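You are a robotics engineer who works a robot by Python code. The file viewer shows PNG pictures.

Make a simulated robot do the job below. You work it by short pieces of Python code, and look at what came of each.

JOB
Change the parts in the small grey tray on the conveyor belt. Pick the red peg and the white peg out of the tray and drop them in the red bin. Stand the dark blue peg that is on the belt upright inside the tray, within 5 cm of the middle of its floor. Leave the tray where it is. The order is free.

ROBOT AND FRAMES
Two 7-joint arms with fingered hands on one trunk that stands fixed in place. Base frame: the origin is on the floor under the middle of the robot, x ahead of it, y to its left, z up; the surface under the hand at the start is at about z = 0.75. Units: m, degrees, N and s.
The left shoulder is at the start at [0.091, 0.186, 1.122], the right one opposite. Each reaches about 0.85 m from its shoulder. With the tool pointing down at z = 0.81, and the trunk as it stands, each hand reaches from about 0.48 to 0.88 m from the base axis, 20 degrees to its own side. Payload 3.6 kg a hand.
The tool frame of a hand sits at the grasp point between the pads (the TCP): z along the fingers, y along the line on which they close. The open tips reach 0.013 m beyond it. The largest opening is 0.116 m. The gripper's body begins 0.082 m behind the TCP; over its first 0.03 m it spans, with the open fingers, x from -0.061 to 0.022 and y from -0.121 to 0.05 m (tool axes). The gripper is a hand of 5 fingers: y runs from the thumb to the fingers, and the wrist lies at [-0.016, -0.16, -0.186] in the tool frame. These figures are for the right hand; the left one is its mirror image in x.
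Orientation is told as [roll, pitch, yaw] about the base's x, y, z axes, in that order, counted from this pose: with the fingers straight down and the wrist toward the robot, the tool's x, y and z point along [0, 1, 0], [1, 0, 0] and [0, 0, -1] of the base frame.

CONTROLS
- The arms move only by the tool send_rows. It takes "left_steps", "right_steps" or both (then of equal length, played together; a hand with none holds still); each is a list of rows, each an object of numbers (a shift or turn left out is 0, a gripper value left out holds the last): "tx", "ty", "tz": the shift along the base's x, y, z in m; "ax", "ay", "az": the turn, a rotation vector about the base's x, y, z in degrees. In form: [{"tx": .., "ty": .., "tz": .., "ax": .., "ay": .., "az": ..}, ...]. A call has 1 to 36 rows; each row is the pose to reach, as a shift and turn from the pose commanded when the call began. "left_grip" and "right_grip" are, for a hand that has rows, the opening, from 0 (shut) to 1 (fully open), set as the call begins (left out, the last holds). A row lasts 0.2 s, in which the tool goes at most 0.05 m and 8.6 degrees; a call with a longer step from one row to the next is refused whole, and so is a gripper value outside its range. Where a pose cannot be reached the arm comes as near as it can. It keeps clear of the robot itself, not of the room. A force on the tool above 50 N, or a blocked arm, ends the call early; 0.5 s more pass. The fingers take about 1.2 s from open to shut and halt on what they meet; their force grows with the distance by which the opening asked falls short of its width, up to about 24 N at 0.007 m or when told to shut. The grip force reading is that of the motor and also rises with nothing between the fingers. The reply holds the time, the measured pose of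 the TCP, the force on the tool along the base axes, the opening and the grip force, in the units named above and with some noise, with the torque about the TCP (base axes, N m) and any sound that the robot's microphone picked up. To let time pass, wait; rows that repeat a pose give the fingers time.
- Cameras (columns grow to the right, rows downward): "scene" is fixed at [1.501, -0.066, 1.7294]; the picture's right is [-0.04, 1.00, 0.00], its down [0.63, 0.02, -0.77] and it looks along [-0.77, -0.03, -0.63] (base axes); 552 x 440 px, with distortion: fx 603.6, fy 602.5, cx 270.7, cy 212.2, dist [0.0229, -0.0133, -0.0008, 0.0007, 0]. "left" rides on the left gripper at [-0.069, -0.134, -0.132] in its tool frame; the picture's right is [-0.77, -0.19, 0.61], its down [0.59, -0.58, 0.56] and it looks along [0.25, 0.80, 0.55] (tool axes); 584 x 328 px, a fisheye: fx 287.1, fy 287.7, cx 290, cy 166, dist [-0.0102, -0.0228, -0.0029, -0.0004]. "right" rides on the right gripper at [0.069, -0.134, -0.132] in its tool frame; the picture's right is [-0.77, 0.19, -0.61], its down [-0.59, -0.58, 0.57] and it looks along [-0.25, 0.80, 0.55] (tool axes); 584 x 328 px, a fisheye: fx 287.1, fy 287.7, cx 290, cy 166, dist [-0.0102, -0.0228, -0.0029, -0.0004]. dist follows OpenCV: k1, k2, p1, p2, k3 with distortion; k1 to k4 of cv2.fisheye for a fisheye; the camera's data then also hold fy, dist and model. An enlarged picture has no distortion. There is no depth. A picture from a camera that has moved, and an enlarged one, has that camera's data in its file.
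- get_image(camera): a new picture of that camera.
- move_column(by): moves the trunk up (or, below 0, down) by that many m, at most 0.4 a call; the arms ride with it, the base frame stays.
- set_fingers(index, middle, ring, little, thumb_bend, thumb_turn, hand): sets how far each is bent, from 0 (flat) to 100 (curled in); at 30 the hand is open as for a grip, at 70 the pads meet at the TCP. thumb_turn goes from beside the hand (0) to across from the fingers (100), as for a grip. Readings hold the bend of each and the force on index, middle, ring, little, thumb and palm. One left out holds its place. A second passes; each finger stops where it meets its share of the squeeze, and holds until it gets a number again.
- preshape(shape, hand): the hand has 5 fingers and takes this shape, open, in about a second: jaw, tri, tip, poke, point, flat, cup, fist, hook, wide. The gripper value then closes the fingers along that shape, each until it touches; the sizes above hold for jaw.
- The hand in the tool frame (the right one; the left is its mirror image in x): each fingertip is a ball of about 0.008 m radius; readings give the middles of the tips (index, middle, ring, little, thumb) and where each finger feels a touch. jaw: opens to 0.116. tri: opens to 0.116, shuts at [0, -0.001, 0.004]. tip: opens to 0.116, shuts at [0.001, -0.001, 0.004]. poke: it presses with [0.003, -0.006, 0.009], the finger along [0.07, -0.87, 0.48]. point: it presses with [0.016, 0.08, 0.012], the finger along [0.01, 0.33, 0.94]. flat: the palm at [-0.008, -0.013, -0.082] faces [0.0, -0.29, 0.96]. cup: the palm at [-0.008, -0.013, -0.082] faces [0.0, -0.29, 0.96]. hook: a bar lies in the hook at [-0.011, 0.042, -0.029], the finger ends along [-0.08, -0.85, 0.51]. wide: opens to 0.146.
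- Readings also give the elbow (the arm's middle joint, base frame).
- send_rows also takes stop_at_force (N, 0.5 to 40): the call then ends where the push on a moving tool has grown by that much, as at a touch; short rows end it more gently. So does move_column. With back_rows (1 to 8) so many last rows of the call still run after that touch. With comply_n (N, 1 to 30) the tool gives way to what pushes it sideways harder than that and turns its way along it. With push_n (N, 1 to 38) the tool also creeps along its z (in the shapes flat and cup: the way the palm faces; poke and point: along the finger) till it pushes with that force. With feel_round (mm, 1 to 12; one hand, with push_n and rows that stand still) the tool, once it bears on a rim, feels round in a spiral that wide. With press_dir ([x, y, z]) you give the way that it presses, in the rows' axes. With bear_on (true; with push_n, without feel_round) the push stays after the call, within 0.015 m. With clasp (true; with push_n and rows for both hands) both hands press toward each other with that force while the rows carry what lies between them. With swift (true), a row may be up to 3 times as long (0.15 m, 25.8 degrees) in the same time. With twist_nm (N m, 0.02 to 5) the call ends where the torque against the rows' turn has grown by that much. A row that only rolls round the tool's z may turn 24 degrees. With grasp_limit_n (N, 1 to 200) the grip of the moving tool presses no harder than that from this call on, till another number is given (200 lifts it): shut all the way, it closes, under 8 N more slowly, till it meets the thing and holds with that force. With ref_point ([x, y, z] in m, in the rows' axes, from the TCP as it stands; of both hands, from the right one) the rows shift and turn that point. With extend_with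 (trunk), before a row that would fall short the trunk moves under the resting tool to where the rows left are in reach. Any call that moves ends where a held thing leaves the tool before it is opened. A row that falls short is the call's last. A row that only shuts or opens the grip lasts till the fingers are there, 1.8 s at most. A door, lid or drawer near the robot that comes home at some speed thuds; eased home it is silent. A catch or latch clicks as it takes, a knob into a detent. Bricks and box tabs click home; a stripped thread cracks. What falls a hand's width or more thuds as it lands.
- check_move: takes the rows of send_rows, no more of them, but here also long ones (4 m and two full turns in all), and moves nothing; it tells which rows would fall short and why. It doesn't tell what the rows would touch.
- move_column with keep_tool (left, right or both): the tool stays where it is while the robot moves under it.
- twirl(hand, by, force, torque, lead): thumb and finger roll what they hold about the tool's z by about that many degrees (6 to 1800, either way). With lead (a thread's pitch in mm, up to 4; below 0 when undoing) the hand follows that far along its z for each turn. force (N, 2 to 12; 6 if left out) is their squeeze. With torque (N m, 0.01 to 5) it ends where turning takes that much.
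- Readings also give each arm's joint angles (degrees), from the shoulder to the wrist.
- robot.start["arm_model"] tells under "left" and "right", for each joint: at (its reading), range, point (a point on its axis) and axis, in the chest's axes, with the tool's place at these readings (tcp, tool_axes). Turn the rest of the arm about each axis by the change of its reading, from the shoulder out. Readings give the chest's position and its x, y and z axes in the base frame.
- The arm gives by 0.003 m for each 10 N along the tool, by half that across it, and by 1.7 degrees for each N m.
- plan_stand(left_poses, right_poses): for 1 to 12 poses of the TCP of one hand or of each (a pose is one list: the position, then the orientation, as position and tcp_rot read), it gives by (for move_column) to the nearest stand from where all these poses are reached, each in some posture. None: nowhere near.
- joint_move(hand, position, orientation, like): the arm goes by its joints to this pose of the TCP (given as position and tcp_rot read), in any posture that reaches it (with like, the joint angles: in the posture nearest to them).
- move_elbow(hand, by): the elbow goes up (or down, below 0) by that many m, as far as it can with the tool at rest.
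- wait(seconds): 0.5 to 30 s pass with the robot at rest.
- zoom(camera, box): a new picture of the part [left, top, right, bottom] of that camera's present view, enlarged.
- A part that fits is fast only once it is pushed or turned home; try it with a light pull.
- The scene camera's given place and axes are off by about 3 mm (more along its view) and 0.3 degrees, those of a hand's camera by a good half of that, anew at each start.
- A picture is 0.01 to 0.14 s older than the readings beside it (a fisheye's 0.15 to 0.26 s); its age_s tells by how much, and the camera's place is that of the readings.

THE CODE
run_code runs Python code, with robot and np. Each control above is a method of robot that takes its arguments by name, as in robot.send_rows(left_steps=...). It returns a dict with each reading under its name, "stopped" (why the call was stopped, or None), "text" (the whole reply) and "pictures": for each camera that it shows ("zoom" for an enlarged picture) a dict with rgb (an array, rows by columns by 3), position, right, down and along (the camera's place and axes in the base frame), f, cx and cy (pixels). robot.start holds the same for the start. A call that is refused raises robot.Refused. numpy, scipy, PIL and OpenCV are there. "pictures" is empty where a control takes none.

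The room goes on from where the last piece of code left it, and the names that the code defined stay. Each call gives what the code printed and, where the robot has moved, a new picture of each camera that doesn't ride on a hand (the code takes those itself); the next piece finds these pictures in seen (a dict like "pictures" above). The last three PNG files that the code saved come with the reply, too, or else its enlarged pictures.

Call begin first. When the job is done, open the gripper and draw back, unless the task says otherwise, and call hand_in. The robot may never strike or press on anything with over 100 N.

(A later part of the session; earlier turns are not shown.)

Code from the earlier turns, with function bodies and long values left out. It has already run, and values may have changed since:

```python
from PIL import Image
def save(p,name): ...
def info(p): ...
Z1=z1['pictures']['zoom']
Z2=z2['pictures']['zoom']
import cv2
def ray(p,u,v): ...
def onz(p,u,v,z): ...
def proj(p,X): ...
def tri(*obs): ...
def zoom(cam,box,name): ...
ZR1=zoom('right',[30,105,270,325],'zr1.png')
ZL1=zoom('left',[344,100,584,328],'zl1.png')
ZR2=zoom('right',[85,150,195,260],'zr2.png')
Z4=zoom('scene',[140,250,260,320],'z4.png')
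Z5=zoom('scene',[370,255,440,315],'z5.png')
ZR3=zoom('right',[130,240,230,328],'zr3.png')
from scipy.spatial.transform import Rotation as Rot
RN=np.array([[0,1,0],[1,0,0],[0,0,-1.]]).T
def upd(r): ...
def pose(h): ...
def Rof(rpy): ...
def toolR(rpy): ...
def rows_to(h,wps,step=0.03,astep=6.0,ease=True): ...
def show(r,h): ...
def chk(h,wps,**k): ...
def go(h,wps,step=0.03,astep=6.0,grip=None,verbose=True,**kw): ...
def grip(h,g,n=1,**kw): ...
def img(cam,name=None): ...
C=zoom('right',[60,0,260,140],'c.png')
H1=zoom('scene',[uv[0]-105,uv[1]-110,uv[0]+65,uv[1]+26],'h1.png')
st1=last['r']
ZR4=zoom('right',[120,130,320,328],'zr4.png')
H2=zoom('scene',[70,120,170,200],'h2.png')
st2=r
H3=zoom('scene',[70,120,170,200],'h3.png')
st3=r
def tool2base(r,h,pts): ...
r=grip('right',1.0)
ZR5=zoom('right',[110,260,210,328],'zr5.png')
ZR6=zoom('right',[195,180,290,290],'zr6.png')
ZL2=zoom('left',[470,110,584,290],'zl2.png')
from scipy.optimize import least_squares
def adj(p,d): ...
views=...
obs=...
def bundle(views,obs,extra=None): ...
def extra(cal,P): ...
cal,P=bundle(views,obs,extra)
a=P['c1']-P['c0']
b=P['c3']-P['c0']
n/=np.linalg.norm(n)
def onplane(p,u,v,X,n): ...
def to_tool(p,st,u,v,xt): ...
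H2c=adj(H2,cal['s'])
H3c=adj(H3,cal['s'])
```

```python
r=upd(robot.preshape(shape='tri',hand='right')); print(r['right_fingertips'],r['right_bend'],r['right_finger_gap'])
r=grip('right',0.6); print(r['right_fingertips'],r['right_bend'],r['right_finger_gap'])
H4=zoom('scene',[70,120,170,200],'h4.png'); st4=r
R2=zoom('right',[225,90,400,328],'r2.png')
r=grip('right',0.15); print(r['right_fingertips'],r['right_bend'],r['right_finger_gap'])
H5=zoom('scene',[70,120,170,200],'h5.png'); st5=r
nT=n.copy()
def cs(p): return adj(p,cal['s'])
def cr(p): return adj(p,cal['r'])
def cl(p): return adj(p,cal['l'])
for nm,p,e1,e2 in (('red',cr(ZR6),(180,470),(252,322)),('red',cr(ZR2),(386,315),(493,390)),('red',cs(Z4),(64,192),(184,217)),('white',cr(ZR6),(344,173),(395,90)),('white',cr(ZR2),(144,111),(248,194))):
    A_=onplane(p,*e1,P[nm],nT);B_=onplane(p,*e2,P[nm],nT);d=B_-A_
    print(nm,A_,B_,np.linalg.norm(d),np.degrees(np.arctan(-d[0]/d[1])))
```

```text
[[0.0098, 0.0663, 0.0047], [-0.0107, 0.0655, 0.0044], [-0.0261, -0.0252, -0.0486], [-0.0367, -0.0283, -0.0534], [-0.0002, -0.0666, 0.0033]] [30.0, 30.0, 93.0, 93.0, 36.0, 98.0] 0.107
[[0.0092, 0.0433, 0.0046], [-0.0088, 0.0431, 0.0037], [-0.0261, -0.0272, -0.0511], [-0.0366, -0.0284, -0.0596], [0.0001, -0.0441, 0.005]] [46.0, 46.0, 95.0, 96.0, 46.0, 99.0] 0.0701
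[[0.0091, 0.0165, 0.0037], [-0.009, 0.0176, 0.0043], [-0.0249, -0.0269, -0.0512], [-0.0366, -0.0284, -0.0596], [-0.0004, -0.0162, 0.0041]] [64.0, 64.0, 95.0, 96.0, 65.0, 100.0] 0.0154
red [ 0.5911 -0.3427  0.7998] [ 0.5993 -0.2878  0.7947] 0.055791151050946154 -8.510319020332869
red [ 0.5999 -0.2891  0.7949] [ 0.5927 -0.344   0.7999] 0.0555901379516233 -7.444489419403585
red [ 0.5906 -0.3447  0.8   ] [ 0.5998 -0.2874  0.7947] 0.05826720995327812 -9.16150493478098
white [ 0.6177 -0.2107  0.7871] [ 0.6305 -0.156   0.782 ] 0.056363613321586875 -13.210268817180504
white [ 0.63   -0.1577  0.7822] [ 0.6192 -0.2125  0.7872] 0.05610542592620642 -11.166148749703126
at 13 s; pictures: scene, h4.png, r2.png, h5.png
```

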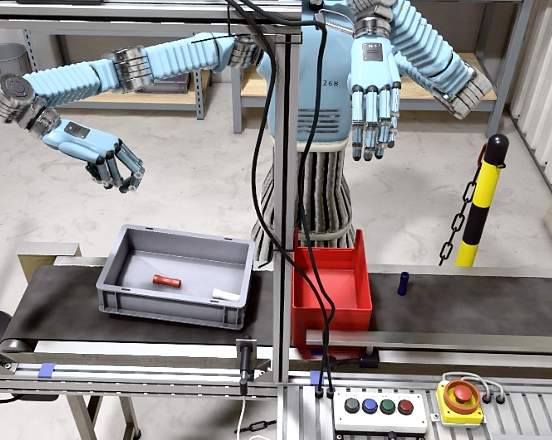

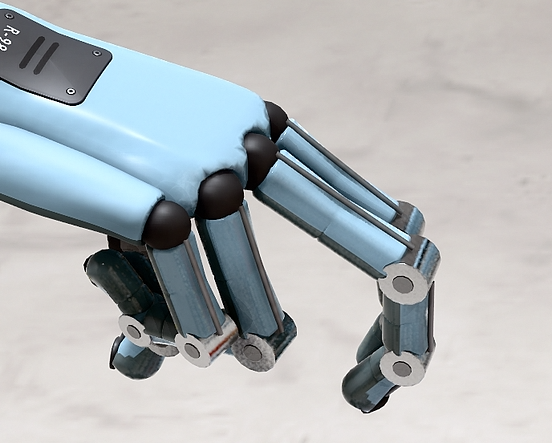

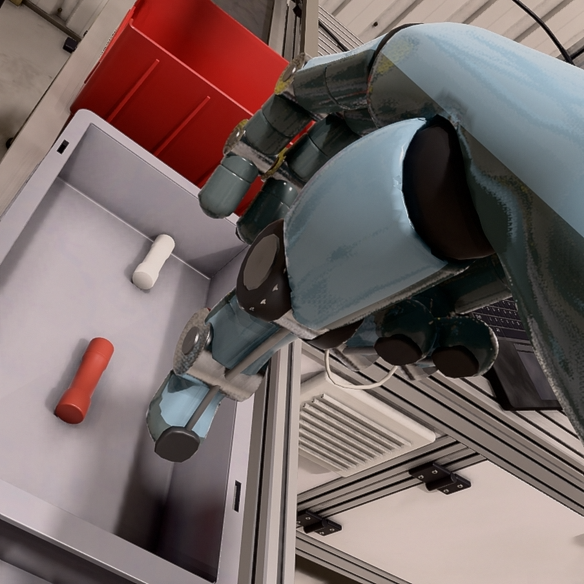

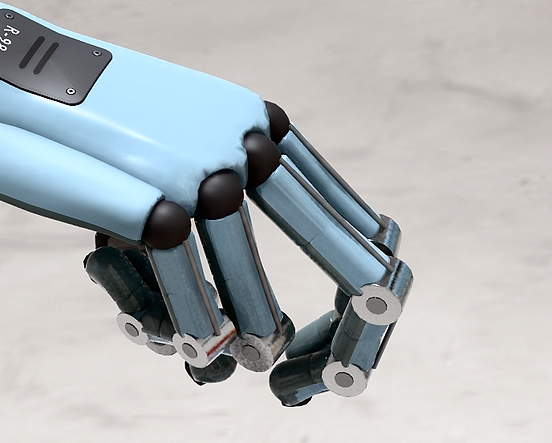

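```python
for nm,u,v,xt in (('mid PIP',403,284,-0.018),('mid DIP',402,368,-0.018)): print(nm,to_tool(cs(H4),st4,u,v,xt))
for nm,u,v,xt in (('mid PIP',376,305,-0.018),('mid DIP',344,380,-0.018),('ring PIP',252,352,-0.035)): print(nm,to_tool(cs(H5),st5,u,v,xt))
def ori(nrm,yaw):
    z=-np.array(nrm)/np.linalg.norm(nrm); x=np.array([-np.sin(np.radians(yaw)),np.cos(np.radians(yaw)),0]); x[2]=-(x[:2]@z[:2])/z[2]; x/=np.linalg.norm(x)
    y=np.cross(z,x); return Rot.from_matrix(np.stack([x,y,z],1)@RN.T).as_euler('xyz',degrees=True)
Ored=ori(nT,-8.4); print(Ored)
w=[(P['red']+nT*0.17,Ored)]
t=chk('right',w)
if 'every row' in t:
    r=go('right',w,grip=0.5)
    R3=img('right','r.png')
    uv=proj(cr(R3),P['red'])[0]; print(uv)
    ZR7=zoom('right',[uv[0]-110,uv[1]-130,uv[0]+90,min(328,uv[1]+70)],'zr7.png'); print(proj(cr(ZR7),[P['red'],P['white'],P['c1'],P['f1'],P['c0']]))
```

```text
mid PIP [-0.018   0.0661 -0.0497]
mid DIP [-0.018   0.0606 -0.0134]
mid PIP [-0.018   0.0551 -0.04  ]
mid DIP [-0.018   0.0386 -0.0063]
ring PIP [-0.035   0.0147 -0.0289]
[-5.2247 -0.6217 -8.3432]
check: every row is in reach
right fingertips at the last pose, as now bent (base frame): [[0.613, -0.295, 0.963], [0.611, -0.312, 0.964], [0.566, -0.317, 1.02], [0.562, -0.328, 1.03], [0.579, -0.299, 0.963]]
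t 17.0 stopped None
   right position [0.5949, -0.3012, 0.9674]
   right tcp_rot [-5.0, -0.2, -8.1]
   right wrist_force [-0.5, 0.1, -0.1]
   right finger_gap 0.0572
   right finger_force 0.0
   right finger forces [0.0, 0.0, 0.0, 0.0, 0.0, 0.0]
   right joint angles [64.5, 86.1, -46.0, 117.7, 52.5, -70.6, 60.7]
   right elbow [0.2214, -0.4722, 1.1353]
[194.0071 285.017 ]
[[ 389.362   326.2239]
 [ 154.9128  174.533 ]
 [ 203.9442   -7.8678]
 [ 180.6553   69.9004]
 [-259.3552  350.3674]]
at 17 s; pictures: scene, r.png, zr7.png
```

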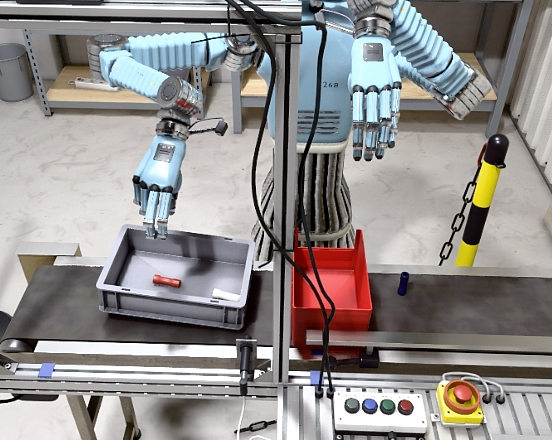

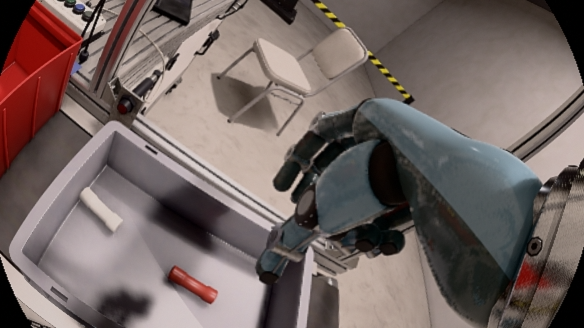

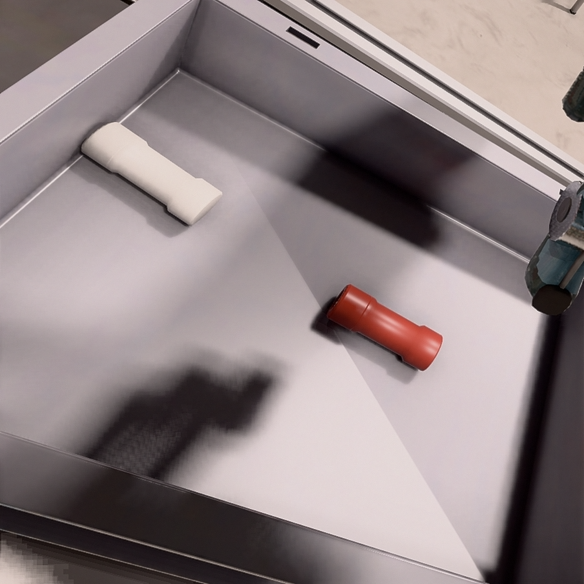

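```python
def overlay(p,pts,name,col=(0,255,0)):
    im=np.ascontiguousarray(np.asarray(p['rgb']).astype(np.uint8)).copy()
    for u,v in proj(p,pts):
        if np.isfinite(u) and abs(u)<5000 and abs(v)<5000: cv2.drawMarker(im,(int(round(u)),int(round(v))),col,cv2.MARKER_CROSS,10,1)
    Image.fromarray(im).save(name)
yT=toolR(Ored)[:,1]
G=P['red']-yT*0.002
r=go('right',[(G+nT*0.08,Ored)],grip=0.42,verbose=False)
r=go('right',[(G+nT*0.035,Ored)],step=0.01,stop_at_force=4)
ZR8=zoom('right',[180,130,340,310],'zr8.png')
overlay(cr(ZR8),np.vstack([P['red'],tool2base(r,'right',r['right_fingertips'])]),'zr8.png')
print(proj(cr(ZR8),P['red']))
Z8=zoom('scene',[95,200,255,328],'z8.png')
```

```text
t 20.4 stopped None
   right position [0.5922, -0.3126, 0.8315]
   right tcp_rot [-5.4, -0.6, -8.4]
   right wrist_force [0.9, 0.1, -0.8]
   right finger_gap 0.0496
   right finger_force 0.1
   right finger forces [0.1, 0.1, 0.1, 0.1, 0.0, 0.0]
   right joint angles [50.5, 80.1, -53.9, 115.0, 30.7, -59.9, 71.8]
   right elbow [0.2175, -0.4713, 1.0822]
[[303.3882 314.8819]]
at 20 s; pictures: scene, zr8.png, z8.png
```

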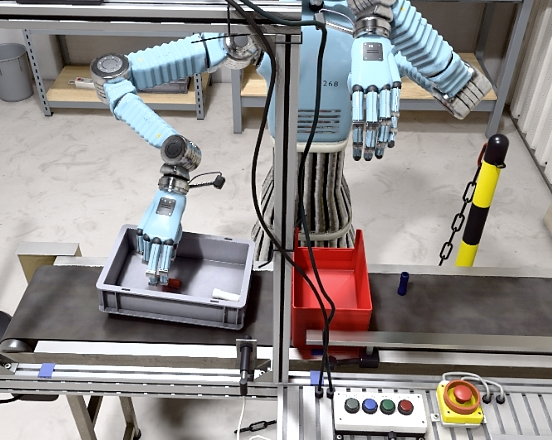

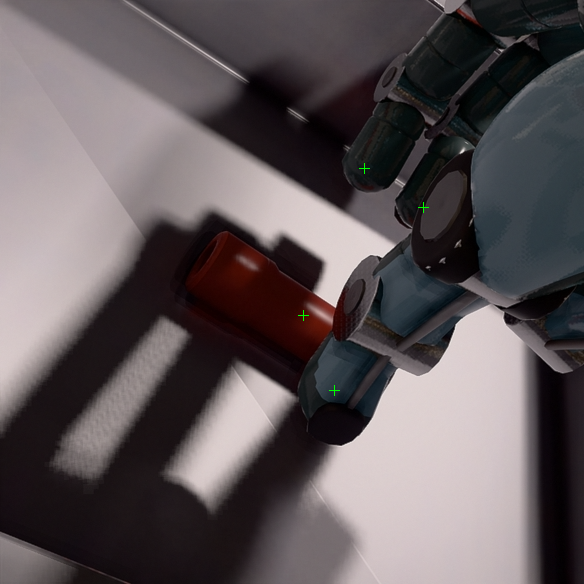

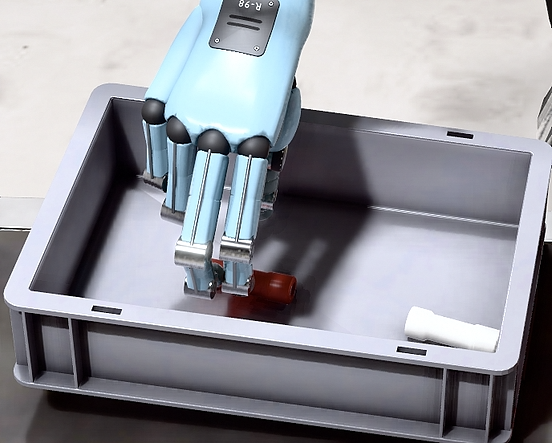

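```python
r=go('right',[(G+nT*0.012,Ored)],step=0.005,stop_at_force=3)
if not r['stopped']:
    r=go('right',[(G+nT*0.001,Ored)],step=0.001,stop_at_force=2.5)
print(r['text'])
print('height over peg centre',(pose('right')[0]-P['red'])@nT)
ZR8=zoom('right',[180,130,340,310],'zr8.png')
overlay(cr(ZR8),np.vstack([P['red'],tool2base(r,'right',r['right_fingertips'])]),'zr8.png')
```

```text
t 21.8 stopped None
   right position [0.5938, -0.3157, 0.8088]
   right tcp_rot [-5.3, -1.2, -8.0]
   right wrist_force [0.3, 0.6, 0.2]
   right finger_gap 0.0496
   right finger_force 0.2
   right finger forces [0.0, 0.1, 0.0, 0.0, 0.0, 0.1]
   right joint angles [48.1, 78.5, -54.4, 113.2, 27.1, -57.4, 72.7]
   right elbow [0.2172, -0.4687, 1.068]
t 24.2 stopped None
   right position [0.593, -0.315, 0.7989]
   right tcp_rot [-5.0, -0.7, -8.3]
   right wrist_force [0.2, -0.3, -0.5]
   right finger_gap 0.0496
   right finger_force 0.0
   right finger forces [0.2, 0.0, 0.0, 0.0, 0.2, 0.1]
   right joint angles [47.5, 77.5, -54.6, 112.0, 26.6, -57.0, 73.0]
   right elbow [0.2149, -0.4711, 1.0614]
time_s: 24.2
left_position: [0.588, 0.0631, 1.1734]
left_tcp_rot: [0.0, 0.2, 0.0]
left_wrist_force: [0.6, 0.4, 0.1]
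left_torque: [0.0, 0.03, 0.02]
left_finger_gap: 0.1155
left_finger_force: 0.0
left_shape: jaw
left_bend: [30.0, 30.0, 30.0, 30.0, 30.0, 98.0]
left_finger forces: [0.0, 0.1, 0.0, 0.0, 0.0, 0.0]
left_fingertips: [[-0.0088, 0.0652, 0.005], [0.0103, 0.0659, 0.0045], [0.0285, 0.0661, 0.0], [0.044, 0.0659, -0.0203], [0.0002, -0.0665, 0.0038]]
left_joint angles: [94.8, 41.6, -27.6, 101.4, 49.9, -115.1, 53.6]
left_elbow: [0.3851, 0.2818, 1.1596]
right_position: [0.593, -0.315, 0.7989]
right_tcp_rot: [-5.0, -0.7, -8.3]
right_wrist_force: [0.2, -0.3, -0.5]
right_torque: [0.02, -0.01, 0.0]
right_finger_gap: 0.0496
right_finger_force: 0.0
right_shape: tri
right_bend: [53.0, 53.0, 95.0, 96.0, 53.0, 100.0]
right_finger forces: [0.2, 0.0, 0.0, 0.0, 0.2, 0.1]
right_fingertips: [[0.0093, 0.0319, 0.0052], [-0.0108, 0.0321, 0.0043], [-0.026, -0.0258, -0.0508], [-0.0366, -0.0284, -0.0596], [-0.0004, -0.0327, 0.005]]
right_joint angles: [47.5, 77.5, -54.6, 112.0, 26.6, -57.0, 73.0]
right_elbow: [0.2149, -0.4711, 1.0614]
right joints allow a turn about the tool's z of: [110.0, -20.0]
trunk travel left (down, up): [-0.3, 0.462]
chest position: [0.049, -0.0011, 1.1078]
chest axes: [[0.9871, 0.0001, -0.1601], [0.0, 1.0, 0.0003], [0.1601, -0.0003, 0.9871]]
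height over peg centre 0.0016365348314671064
at 24 s; pictures: scene, zr8.png
```

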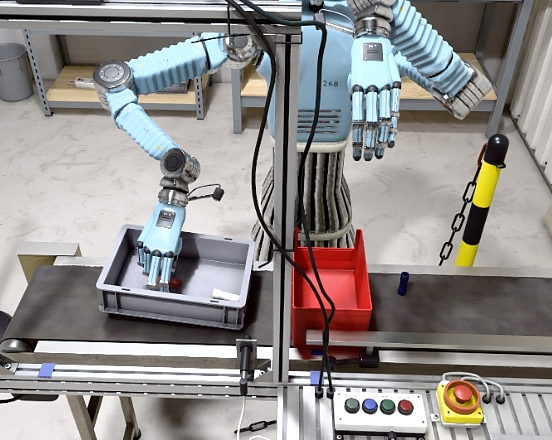

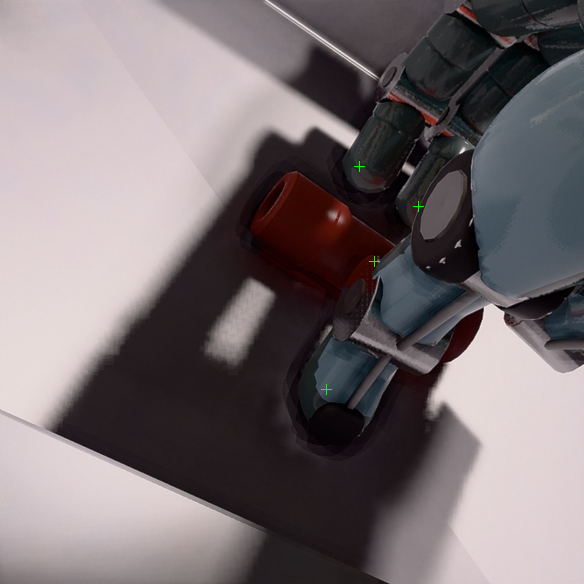

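```python
r=go('right',[(G-nT*0.005,Ored)],step=0.0007,stop_at_force=2.0)
print('height over peg centre',(pose('right')[0]-P['red'])@nT)
r=upd(robot.wait(seconds=0.6)); show(r,'right')
print([l for l in r['text'].split('\n') if 'touch' in l])
```

```text
t 25.6 stopped stopped in row 3 (right hand): the force on the tool changed by as much as was asked; the commanded pose now lies on the row's line, as far along as the tool got
   right position [0.5933, -0.3152, 0.7987]
   right tcp_rot [-4.9, -0.8, -8.3]
   right wrist_force [-0.6, 1.0, 1.9]
   right finger_gap 0.0496
   right finger_force 0.1
   right finger forces [1.0, 0.0, 0.1, 0.1, 0.4, 0.0]
   right joint angles [47.4, 77.5, -54.5, 111.9, 26.5, -56.9, 72.9]
   right elbow [0.2149, -0.4711, 1.0614]
height over peg centre 0.0014198009928588762
t 26.1 stopped None
   right position [0.5934, -0.3152, 0.7986]
   right tcp_rot [-4.9, -0.8, -8.3]
   right wrist_force [0.5, -0.2, 1.8]
   right finger_gap 0.0481
   right finger_force 0.0
   right finger forces [1.1, 0.0, 0.1, 0.0, 0.2, 0.0]
   right joint angles [47.4, 77.5, -54.5, 111.9, 26.5, -56.9, 72.9]
   right elbow [0.2149, -0.4711, 1.0614]
['right_touch: [[0.014, 0.0312, 0.0137], -, -, -, -]']
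at 26 s; pictures: scene
```

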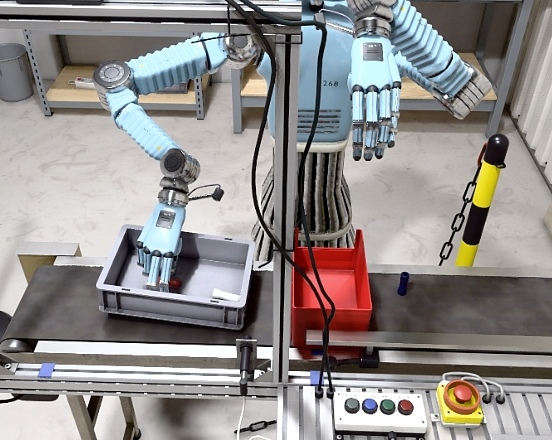

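```python
FLOOR=np.array([0.5934,-0.3152,0.7987])-0.0135*nT
r=go('right',[(pose('right')[0]+nT*0.0018,Ored)],step=0.001)
r=grip('right',0.0,n=4,grasp_limit_n=10); show(r,'right'); print(r['right_fingertips']); print([l for l in r['text'].split('\n') if 'touch' in l])
ZR8=zoom('right',[180,130,340,310],'zr8.png')
```

```text
t 27.1 stopped None
   right position [0.5935, -0.3156, 0.801]
   right tcp_rot [-5.5, -0.4, -8.4]
   right wrist_force [0.1, 0.5, -0.3]
   right finger_gap 0.0484
   right finger_force 0.1
   right finger forces [0.0, 0.1, 0.0, 0.0, 0.1, 0.0]
   right joint angles [47.9, 77.4, -54.6, 112.1, 27.1, -57.8, 72.3]
   right elbow [0.2213, -0.47, 1.0633]
t 29.4 stopped None
   right position [0.5937, -0.3154, 0.8011]
   right tcp_rot [-5.4, -0.4, -8.4]
   right wrist_force [-0.4, -0.5, 0.2]
   right finger_gap 0.0105
   right finger_force 9.9
   right finger forces [4.7, 5.2, 0.0, 0.1, 9.8, 0.1]
   right joint angles [47.9, 77.4, -54.6, 112.0, 27.2, -57.7, 72.3]
   right elbow [0.2213, -0.47, 1.0633]
[[0.0101, 0.0113, 0.0043], [-0.009, 0.0121, 0.0038], [-0.0252, -0.0273, -0.0598], [-0.0368, -0.029, -0.0681], [0.0, -0.0172, 0.0028]]
['right_touch: [[0.0097, 0.0054, 0.0042], [-0.0089, 0.0063, 0.0034], -, -, [0.0007, -0.0109, 0.0043]]']
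at 29 s; pictures: scene, zr8.png
```

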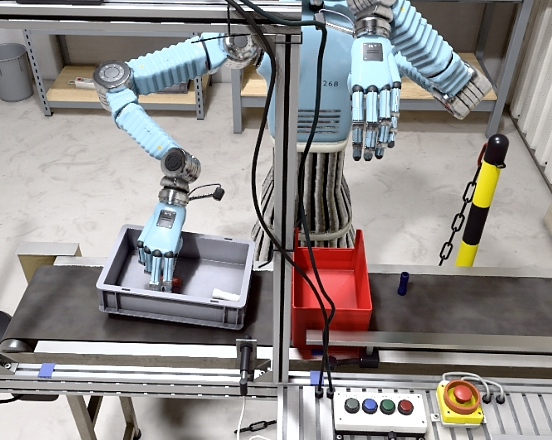

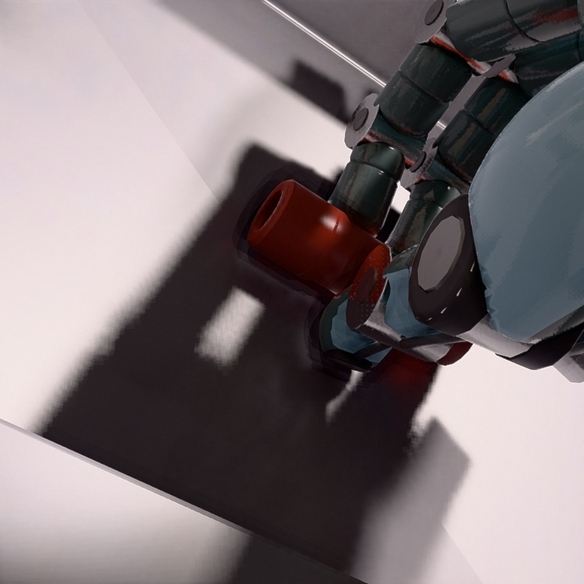

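```python
p0=pose('right')[0]
r=go('right',[(p0+nT*0.02,Ored)],step=0.007,verbose=False)
r=go('right',[(p0+nT*0.15,Ored)],step=0.025)
img('right','r.png')
for Pp,Oo in (([0.58,0.36,1.2],[0,0,0]),([0.58,0.40,1.2],[0,0,20]),([0.6,0.42,1.25],[0,-15,20])):
    chk('left',[(Pp,Oo)])
chk('right',[([0.61,0.035,0.95],[0,0,0]),([0.61,0.035,0.80],[0,0,0])])
```

```text
t 32.2 stopped None
   right position [0.5945, -0.3008, 0.9492]
   right tcp_rot [-5.0, -0.1, -8.5]
   right wrist_force [0.4, -0.3, 0.0]
   right finger_gap 0.01
   right finger_force 9.8
   right finger forces [6.1, 5.1, 0.0, 0.0, 11.0, 0.0]
   right joint angles [61.8, 85.3, -47.2, 118.0, 49.2, -69.0, 62.7]
   right elbow [0.2219, -0.475, 1.1326]
check: every row is in reach
left fingertips at the last pose, as now bent (base frame): [[0.645, 0.351, 1.196], [0.645, 0.37, 1.196], [0.645, 0.388, 1.201], [0.645, 0.404, 1.221], [0.512, 0.36, 1.197]]
check: every row is in reach
left fingertips at the last pose, as now bent (base frame): [[0.644, 0.414, 1.196], [0.638, 0.432, 1.196], [0.632, 0.449, 1.201], [0.626, 0.464, 1.221], [0.516, 0.377, 1.197]]
check: every row is in reach
left fingertips at the last pose, as now bent (base frame): [[0.663, 0.434, 1.263], [0.657, 0.452, 1.263], [0.649, 0.468, 1.268], [0.639, 0.482, 1.287], [0.539, 0.399, 1.229]]
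check: every row is in reach
right fingertips at the last pose, as now bent (base frame): [[0.623, 0.044, 0.797], [0.623, 0.025, 0.797], [0.585, 0.008, 0.865], [0.583, -0.004, 0.872], [0.595, 0.035, 0.797]]
at 32 s; pictures: scene, r.png
```

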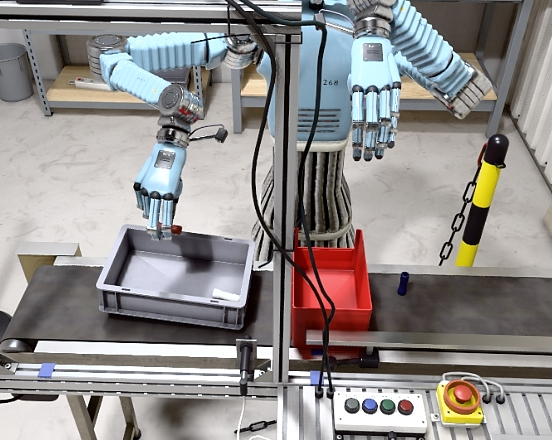

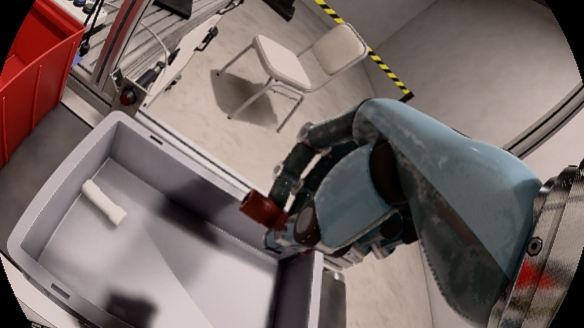

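```python
r=go('left',[([0.59,0.22,1.21],[0,-8,10])])
print(r['left_elbow'])
if r['left_elbow'][2]>1.13:
    r=go('left',[([0.59,0.42,1.25],[0,-15,20])])
L1=img('left','l.png')
```

```text
t 34.5 stopped None
   left position [0.5891, 0.219, 1.2107]
   left tcp_rot [-0.1, -7.9, 9.9]
   left wrist_force [-0.4, -0.8, 0.0]
   left finger_gap 0.1155
   left finger_force 0.0
   left finger forces [0.0, 0.1, 0.0, 0.0, 0.0, 0.0]
   left joint angles [95.7, 72.8, -36.1, 107.4, 62.3, -99.5, 55.9]
   left elbow [0.297, 0.4066, 1.2039]
[0.297, 0.4066, 1.2039]
t 37.0 stopped None
   left position [0.5913, 0.4217, 1.2509]
   left tcp_rot [0.1, -15.4, 20.3]
   left wrist_force [-0.1, -0.3, -0.1]
   left finger_gap 0.1155
   left finger_force 0.1
   left finger forces [0.0, 0.0, 0.0, 0.0, 0.1, 0.0]
   left joint angles [79.8, 92.9, -26.3, 96.8, 62.9, -82.3, 40.8]
   left elbow [0.1943, 0.4711, 1.2036]
at 37 s; pictures: scene, l.png
```

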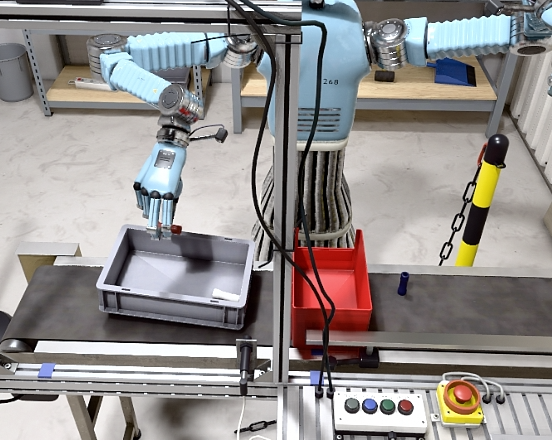

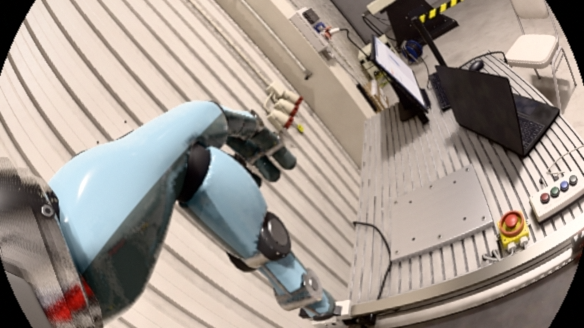

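```python
r=go('right',[([0.62,0.04,0.95],[0,0,0])])
R4=img('right','r.png')
print(proj(cr(R4),[P['bluetop'],P['bin1'],P['bin2']]))
ZR9=zoom('right',[60,100,320,328],'zr9.png')
Z9=zoom('scene',[270,170,470,360],'z9.png')
```

```text
t 39.9 stopped stopped in row 12 (right hand): the held thing left the tool; the commanded pose is now the measured one
   right position [0.6164, 0.0045, 0.95]
   right tcp_rot [-0.8, 0.2, -0.6]
   right wrist_force [0.6, -0.1, -0.3]
   right finger_gap 0.0072
   right finger_force 0.1
   right finger forces [0.0, 0.0, 0.1, 0.0, 0.0, 0.1]
   right joint angles [82.5, 38.6, -57.8, 105.4, 36.8, -92.6, 75.1]
   right elbow [0.3841, -0.2834, 1.0838]
[[ 30.655  197.8781]
 [297.695  201.0768]
 [197.4948 122.8488]]
at 41 s; pictures: scene, r.png, zr9.png, z9.png
```

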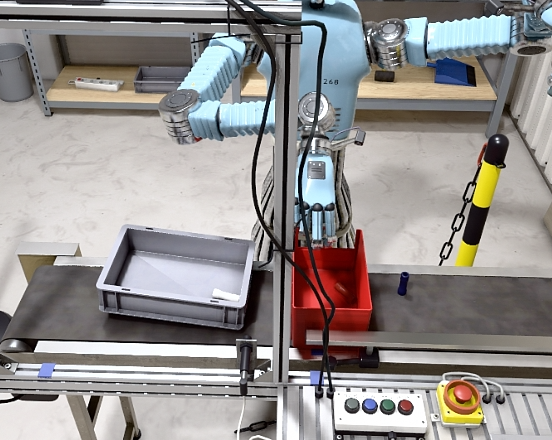

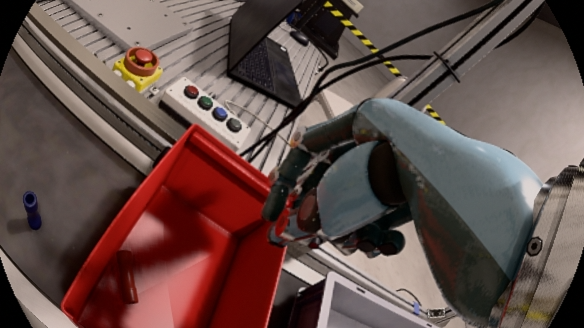

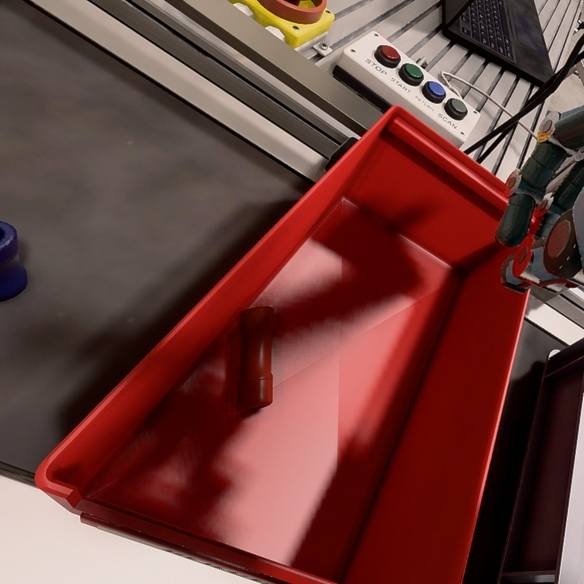

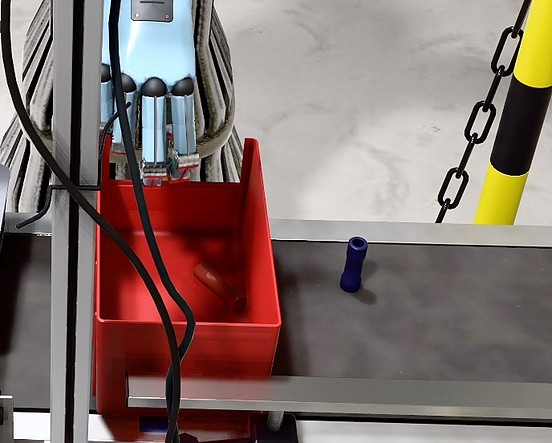

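```python
print([l for l in r['text'].split('\n') if 'sound' in l or 'thud' in l])
obs['red'].append(('ZR7',385,327)); obs['white'].append(('ZR7',151,173)); obs['f1'].append(('ZR7',178,70)); views['ZR7']=(ZR7,'r')
views['R4']=(R4,'r'); obs['bluetop'].append(('R4',29,196))
views['ZR9']=(ZR9,'r'); obs['bin2'].append(('ZR9',394,106))
def extra2(cal,P):
    o=extra(cal,P)
    a=P['c1']-P['c0'];b=P['c3']-P['c0'];n=np.cross(b,a);n/=np.linalg.norm(n)
    o+=[((P['red']-FLOOR)@n-0.0095)/0.0007,((P['white']-FLOOR)@n-0.0095)/0.0007]
    return o
cal,P=bundle(views,obs,extra2)
print(cal)
for k,v in P.items(): print(k,v)
a=P['c1']-P['c0'];b=P['c3']-P['c0'];nT=np.cross(b,a);nT/=np.linalg.norm(nT); aT=a/np.linalg.norm(a); bT=-b/np.linalg.norm(b)
print(nT,'depth',(P['c1']-FLOOR)@nT,(P['f1']-FLOOR)@nT,'white to far wall',(P['c1']-P['white'])@aT,(P['f1']-P['white'])@aT,'to end wall',(P['c1']-P['white'])@bT,(P['f1']-P['white'])@bT)
Ow=ori(nT,-9); xT,yT,_=toolR(Ow).T
Gw=P['white']-0.018*yT-0.004*xT
r=go('right',[([0.61,-0.17,0.95],Ow),(Gw+nT*0.10,Ow)],grip=0.6)
ZR10=zoom('right',[130,130,330,328],'zr10.png')
overlay(cr(ZR10),np.vstack([P['white'],P['f1'],P['c1'],tool2base(r,'right',r['right_fingertips'])]),'zr10.png'); print(proj(cr(ZR10),[P['white'],P['f1'],P['c1']]))
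```

```text
['heard: thud, thud']
cost 20.983566246314794 204
{'s': array([ 0.1054,  0.2522,  0.1901,  2.7895, -1.1539, -6.3531]), 'r': array([-0.0203, -0.01  , -0.282 ,  0.8119,  0.8796,  2.9439]), 'l': array([ 0.0262,  0.0394,  0.0008, -0.0225,  0.3909, -1.7295])}
c0 [ 0.5154 -0.1424  0.8367]
c1 [ 0.6878 -0.1525  0.8372]
c2 [ 0.6719 -0.4224  0.8627]
c3 [ 0.4995 -0.4123  0.8622]
f1 [ 0.6846 -0.1603  0.7756]
red [ 0.5955 -0.3159  0.795 ]
white [ 0.6237 -0.1842  0.7822]
bluetop [0.5676 0.1985 0.8059]
bin1 [ 0.7304 -0.044   0.8732]
bin2 [0.7313 0.1029 0.873 ]
[0.0029 0.094  0.9956] depth 0.06735251793855426 0.005295759459314368 white to far wall 0.06222161301755243 0.059385965303824444 to end wall 0.030043273457541774 0.027869883260558635
t 43.7 stopped None
   right position [0.6071, -0.1758, 0.8813]
   right tcp_rot [-5.2, -0.3, -9.1]
   right wrist_force [-0.5, -0.3, 0.6]
   right finger_gap 0.0709
   right finger_force 0.1
   right finger forces [0.0, 0.0, 0.0, 0.1, 0.0, 0.0]
   right joint angles [66.0, 61.0, -56.5, 116.3, 31.8, -84.6, 74.8]
   right elbow [0.3036, -0.4022, 1.0603]
[[316.321  298.8199]
 [299.1768 162.5893]
 [366.7112  78.2809]]
at 44 s; pictures: scene, zr10.png
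```

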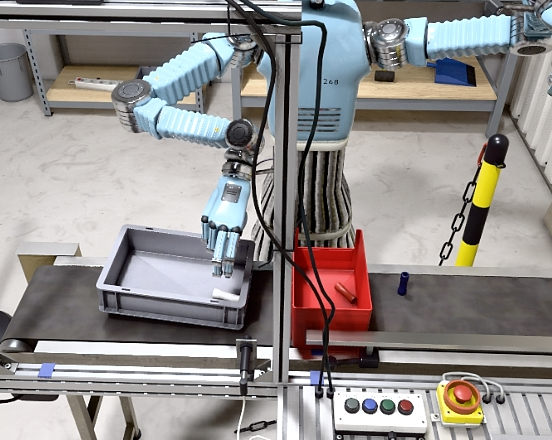

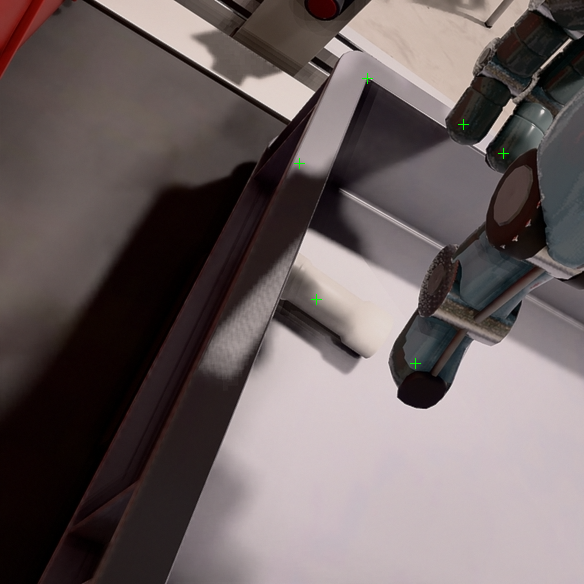

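```python
def touch(r,h='right'): return [l for l in r['text'].split('\n') if h+'_touch' in l or 'heard' in l]
def hfl(X): return float((np.array(X)-FLOOR)@nT)
Gw0=Gw-nT*hfl(Gw)   # point on the floor
r=go('right',[(Gw0+nT*0.045,Ow)],step=0.005,stop_at_force=2.5); print(touch(r),hfl(pose('right')[0]))
Z10=zoom('scene',[170,200,290,330],'z10.png')
ZR10=zoom('right',[180,110,380,310],'zr10.png')
```

```text
t 46.8 stopped None
   right position [0.6051, -0.1825, 0.8191]
   right tcp_rot [-5.2, -0.9, -9.1]
   right wrist_force [1.2, -0.2, -1.3]
   right finger_gap 0.0709
   right finger_force 0.0
   right finger forces [0.0, 0.0, 0.1, 0.0, 0.0, 0.0]
   right joint angles [59.8, 59.1, -60.7, 113.7, 22.9, -79.0, 78.3]
   right elbow [0.2974, -0.4052, 1.032]
[] 0.04631226112709517
at 47 s; pictures: scene, z10.png, zr10.png
```

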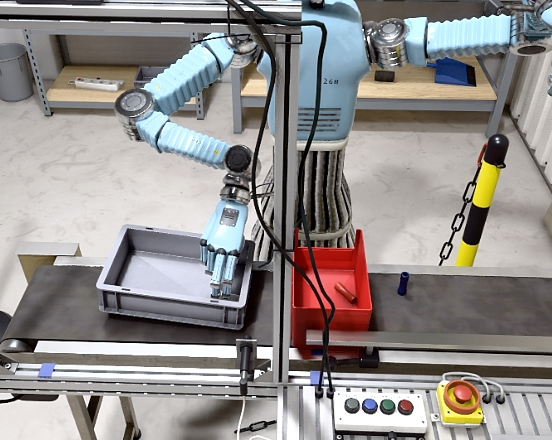

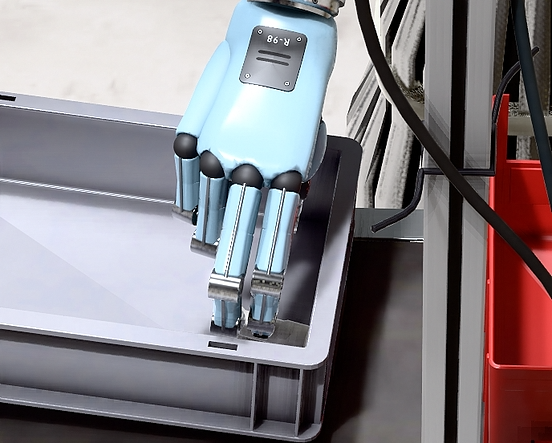

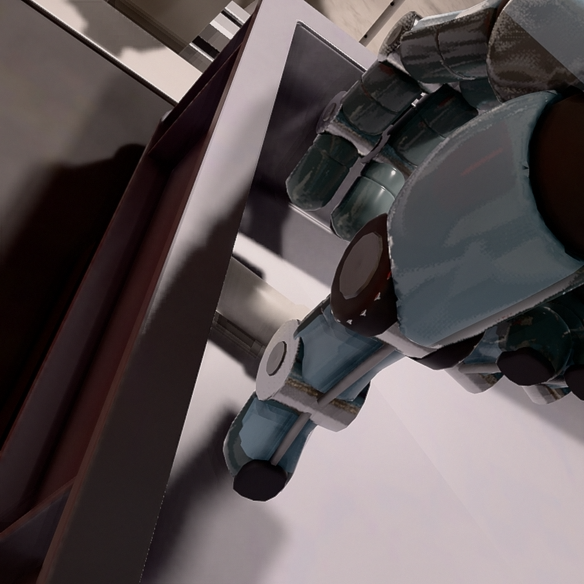

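```python
r=go('right',[(Gw0+nT*0.0165,Ow)],step=0.002,stop_at_force=2.5); print(touch(r),hfl(pose('right')[0]))
if not r['stopped'] and max(r['right_finger forces'])<0.6:
    for g in (0.5,0.42,0.35,0.28,0.21):
        r=grip('right',g,n=2); print(g,r['stopped'],r['right_finger_gap'],r['right_finger forces'],r['right_wrist_force'],touch(r))
        if max(r['right_finger forces'])>2: break
Z10=zoom('scene',[170,200,290,330],'z10.png')
ZR10=zoom('right',[180,110,380,310],'zr10.png')
```

```text
t 50.3 stopped None
   right position [0.6064, -0.1843, 0.7887]
   right tcp_rot [-5.8, -0.9, -8.5]
   right wrist_force [-0.2, 0.0, 0.2]
   right finger_gap 0.0709
   right finger_force 0.1
   right finger forces [0.0, 0.1, 0.1, 0.0, 0.1, 0.1]
   right joint angles [57.3, 57.4, -62.1, 110.8, 19.2, -76.2, 78.6]
   right elbow [0.2963, -0.4018, 1.0149]
[] 0.01588146205052478
0.5 None 0.0577 [0.1, 0.0, 0.0, 0.0, 0.0, 0.0] [-0.3, 0.3, 0.0] []
0.42 None 0.049 [0.1, 0.1, 0.1, 0.0, 0.0, 0.0] [0.7, -0.2, 0.1] []
0.35 None 0.0401 [0.0, 0.1, 0.1, 0.0, 0.1, 0.1] [-0.7, 0.1, -0.4] []
0.28 None 0.0328 [0.0, 0.0, 0.0, 0.0, 0.0, 0.0] [-0.5, 0.1, -0.5] []
0.21 None 0.0247 [0.1, 0.0, 0.1, 0.1, 0.0, 0.1] [0.0, -0.3, 0.5] []
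at 57 s; pictures: scene, z10.png, zr10.png
```

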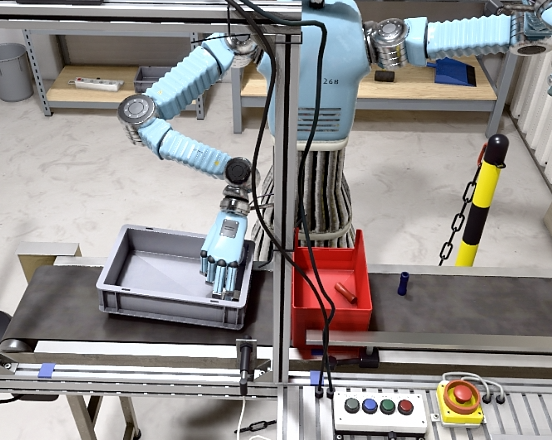

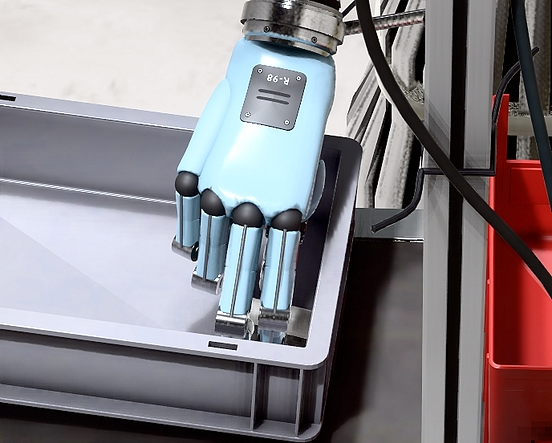

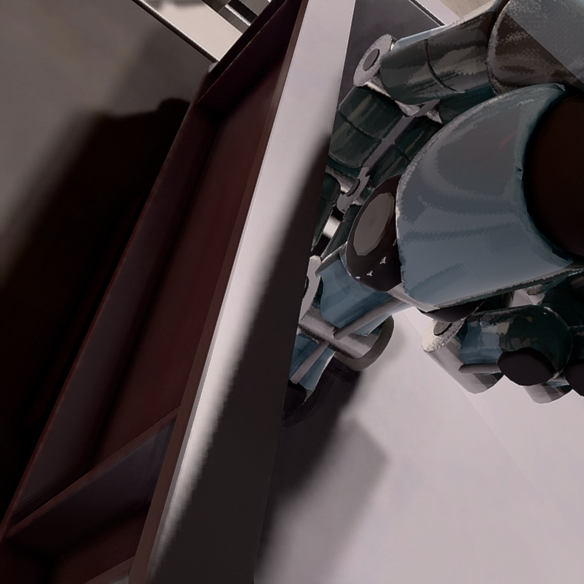

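```python
def tips(r,h='right'):
    f=r[h+'_fingertips']; return [f[0],f[1],f[4]]
r=go('right',[(Gw0+nT*0.009,Ow)],step=0.0006,stop_at_force=1.5); print(touch(r),hfl(pose('right')[0]))
r=upd(robot.wait(seconds=0.5)); print(r['right_wrist_force'],r['right_finger forces'],touch(r),tips(r),hfl(pose('right')[0]))
r=grip('right',0.0,n=3,grasp_limit_n=5); print(r['right_finger_gap'],r['right_wrist_force'],r['right_finger forces'],touch(r),tips(r))
r=upd(robot.send_rows(right_steps=[dict(ty=-0.0005*i,tz=0.003*i) for i in (1,2,3)])); print(r['stopped'],r['right_finger_gap'],r['right_wrist_force'],r['right_finger forces'],touch(r),tips(r))
for i in range(4):
    r=upd(robot.wait(seconds=1.5)); print(r['time_s'],r['stopped'],r['right_finger_gap'],r['right_finger forces'],touch(r),tips(r))
Z10=zoom('scene',[170,200,290,330],'z10.png')
ZR10=zoom('right',[180,110,380,310],'zr10.png')
```

```text
t 59.0 stopped stopped in row 6 (right hand): the force on the tool changed by as much as was asked; the commanded pose now lies on the row's line, as far along as the tool got
   right position [0.6054, -0.1852, 0.788]
   right tcp_rot [-5.7, -0.9, -8.9]
   right wrist_force [-0.2, 0.0, 1.1]
   right finger_gap 0.0237
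   right finger_force 0.2
   right finger forces [0.9, 0.0, 0.0, 0.1, 0.0, 0.0]
   right joint angles [57.0, 57.3, -62.0, 110.8, 18.8, -76.3, 78.9]
   right elbow [0.2907, -0.4031, 1.0133]
['right_touch: [[0.0138, 0.0175, 0.0136], -, -, -, -]'] 0.015097140511935645
[0.0, 0.6, -0.4] [0.6, 0.1, 0.0, 0.0, 0.0, 0.0] ['right_touch: [[0.0143, 0.0174, 0.0137], -, -, -, -]'] [[0.0104, 0.0204, 0.0041], [-0.0092, 0.0203, 0.005], [0.0006, -0.0212, 0.0041]] 0.014787646362536355
0.01 [-0.1, 0.8, 0.4] [3.7, 2.7, 0.0, 0.1, 6.5, 0.0] ['right_touch: [[0.0102, 0.0074, 0.0035], [-0.0092, 0.0062, 0.0041], -, -, [0.0007, -0.0117, 0.0038]]'] [[0.0105, 0.0118, 0.0045], [-0.0095, 0.0124, 0.0048], [0.0002, -0.0171, 0.0027]]
None 0.0095 [-0.7, -0.1, -0.3] [3.3, 2.5, 0.0, 0.1, 5.6, 0.0] ['right_touch: [[0.0102, 0.0074, 0.0046], [-0.0098, 0.006, 0.0039], -, -, [-0.0002, -0.0101, 0.0033]]'] [[0.0105, 0.0118, 0.0045], [-0.0095, 0.0124, 0.0048], [-0.0003, -0.0179, 0.0038]]
63.7 None 0.0095 [3.3, 2.5, 0.0, 0.0, 5.5, 0.0] ['right_touch: [[0.0104, 0.0073, 0.0041], [-0.0103, 0.0059, 0.0046], -, -, [0.0002, -0.0095, 0.003]]'] [[0.0105, 0.0118, 0.0045], [-0.0095, 0.0124, 0.0048], [-0.0003, -0.0179, 0.0038]]
65.2 None 0.0095 [3.4, 2.5, 0.0, 0.1, 5.4, 0.0] ['right_touch: [[0.0107, 0.0069, 0.0042], [-0.0098, 0.0057, 0.0038], -, -, [0.0001, -0.0101, 0.0036]]'] [[0.0105, 0.0118, 0.0045], [-0.0095, 0.0124, 0.0048], [-0.0003, -0.0179, 0.0038]]
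66.7 None 0.0095 [3.3, 2.4, 0.0, 0.0, 5.5, 0.0] ['right_touch: [[0.0104, 0.0078, 0.0047], [-0.0105, 0.0058, 0.0041], -, -, [0.0, -0.0096, 0.0023]]'] [[0.0105, 0.0118, 0.0045], [-0.0095, 0.0124, 0.0048], [-0.0003, -0.0179, 0.0038]]
68.2 None 0.0095 [3.4, 2.4, 0.0, 0.0, 5.5, 0.0] ['right_touch: [[0.0106, 0.008, 0.0039], [-0.0095, 0.0057, 0.0036], -, -, [-0.0003, -0.0106, 0.0028]]'] [[0.0105, 0.0118, 0.0045], [-0.0095, 0.0124, 0.0048], [-0.0003, -0.0179, 0.0038]]
at 68 s; pictures: scene, z10.png, zr10.png
```

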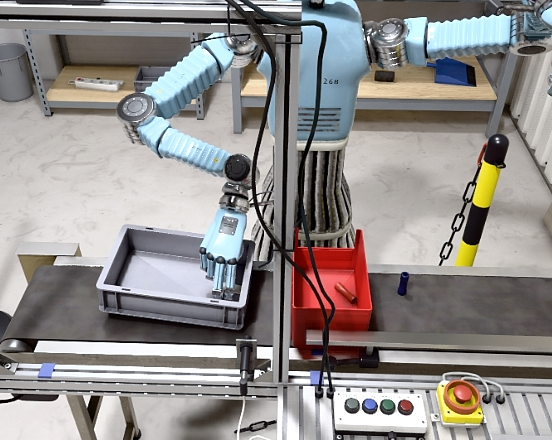

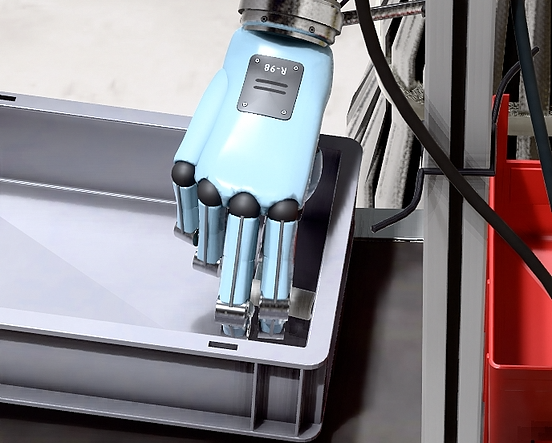

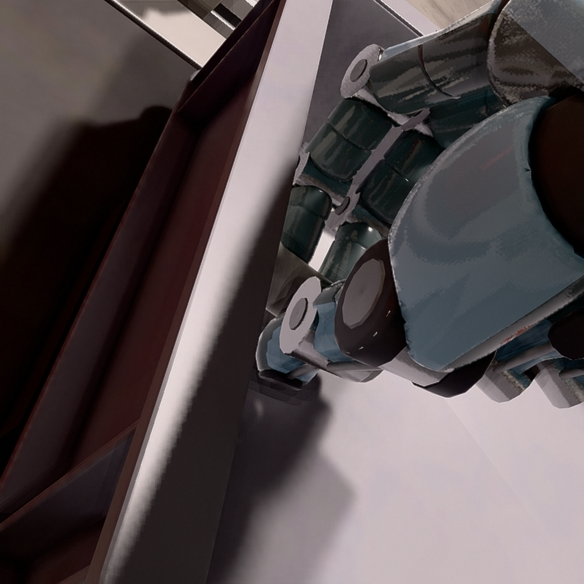

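```python
def st(r,h='right'): print(r['time_s'],r['stopped'],r[h+'_position'],r[h+'_tcp_rot'],r[h+'_finger_gap'],r[h+'_wrist_force'],r[h+'_finger forces'],touch(r,h),tips(r,h))
def smooth(h,wps,vmax=0.018,amax=3.0,**kw):
    rows=rows_to(h,wps,0.002,0.4)
    V=np.array([[0]*6]+[[q[k] for k in('tx','ty','tz','ax','ay','az')] for q in rows])
    d=np.diff(V,axis=0); s=np.r_[0,np.cumsum(np.maximum(np.linalg.norm(d[:,:3],axis=1)/vmax,np.linalg.norm(d[:,3:],axis=1)/amax))]
    n=int(min(36,max(3,np.ceil(s[-1])+3))); w=np.minimum(1,np.minimum(np.arange(1,n+1),np.arange(n,0,-1))/4.); u=np.cumsum(w)/w.sum()*s[-1]
    W=np.stack([np.interp(u,s,V[:,j]) for j in range(6)],1)
    rows=[dict(zip(('tx','ty','tz','ax','ay','az'),map(float,q))) for q in W]
    r=upd(robot.send_rows(**{h+'_steps':rows},**kw)); st(r,h); return r
p0=pose('right')[0]
r=smooth('right',[(p0+nT*0.01-bT*0.01,Ow),([p0[0],p0[1]-0.005,0.87],Ow),([p0[0],p0[1],0.925],[0,0,-3])],vmax=0.012)
ZR10=zoom('right',[180,110,380,310],'zr10.png')
```

```text
71.3 None [0.6041, -0.1856, 0.9232] [0.0, 0.1, -3.0] 0.0095 [-0.3, -0.8, -0.1] [3.4, 2.5, 0.0, 0.0, 5.6, 0.0] ['right_touch: [[0.0104, 0.0072, 0.004], [-0.0095, 0.0061, 0.0039], -, -, [0.0003, -0.0094, 0.003]]'] [[0.0105, 0.0118, 0.0045], [-0.0095, 0.0124, 0.0048], [-0.0003, -0.0179, 0.0038]]
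at 71 s; pictures: scene, zr10.png
```

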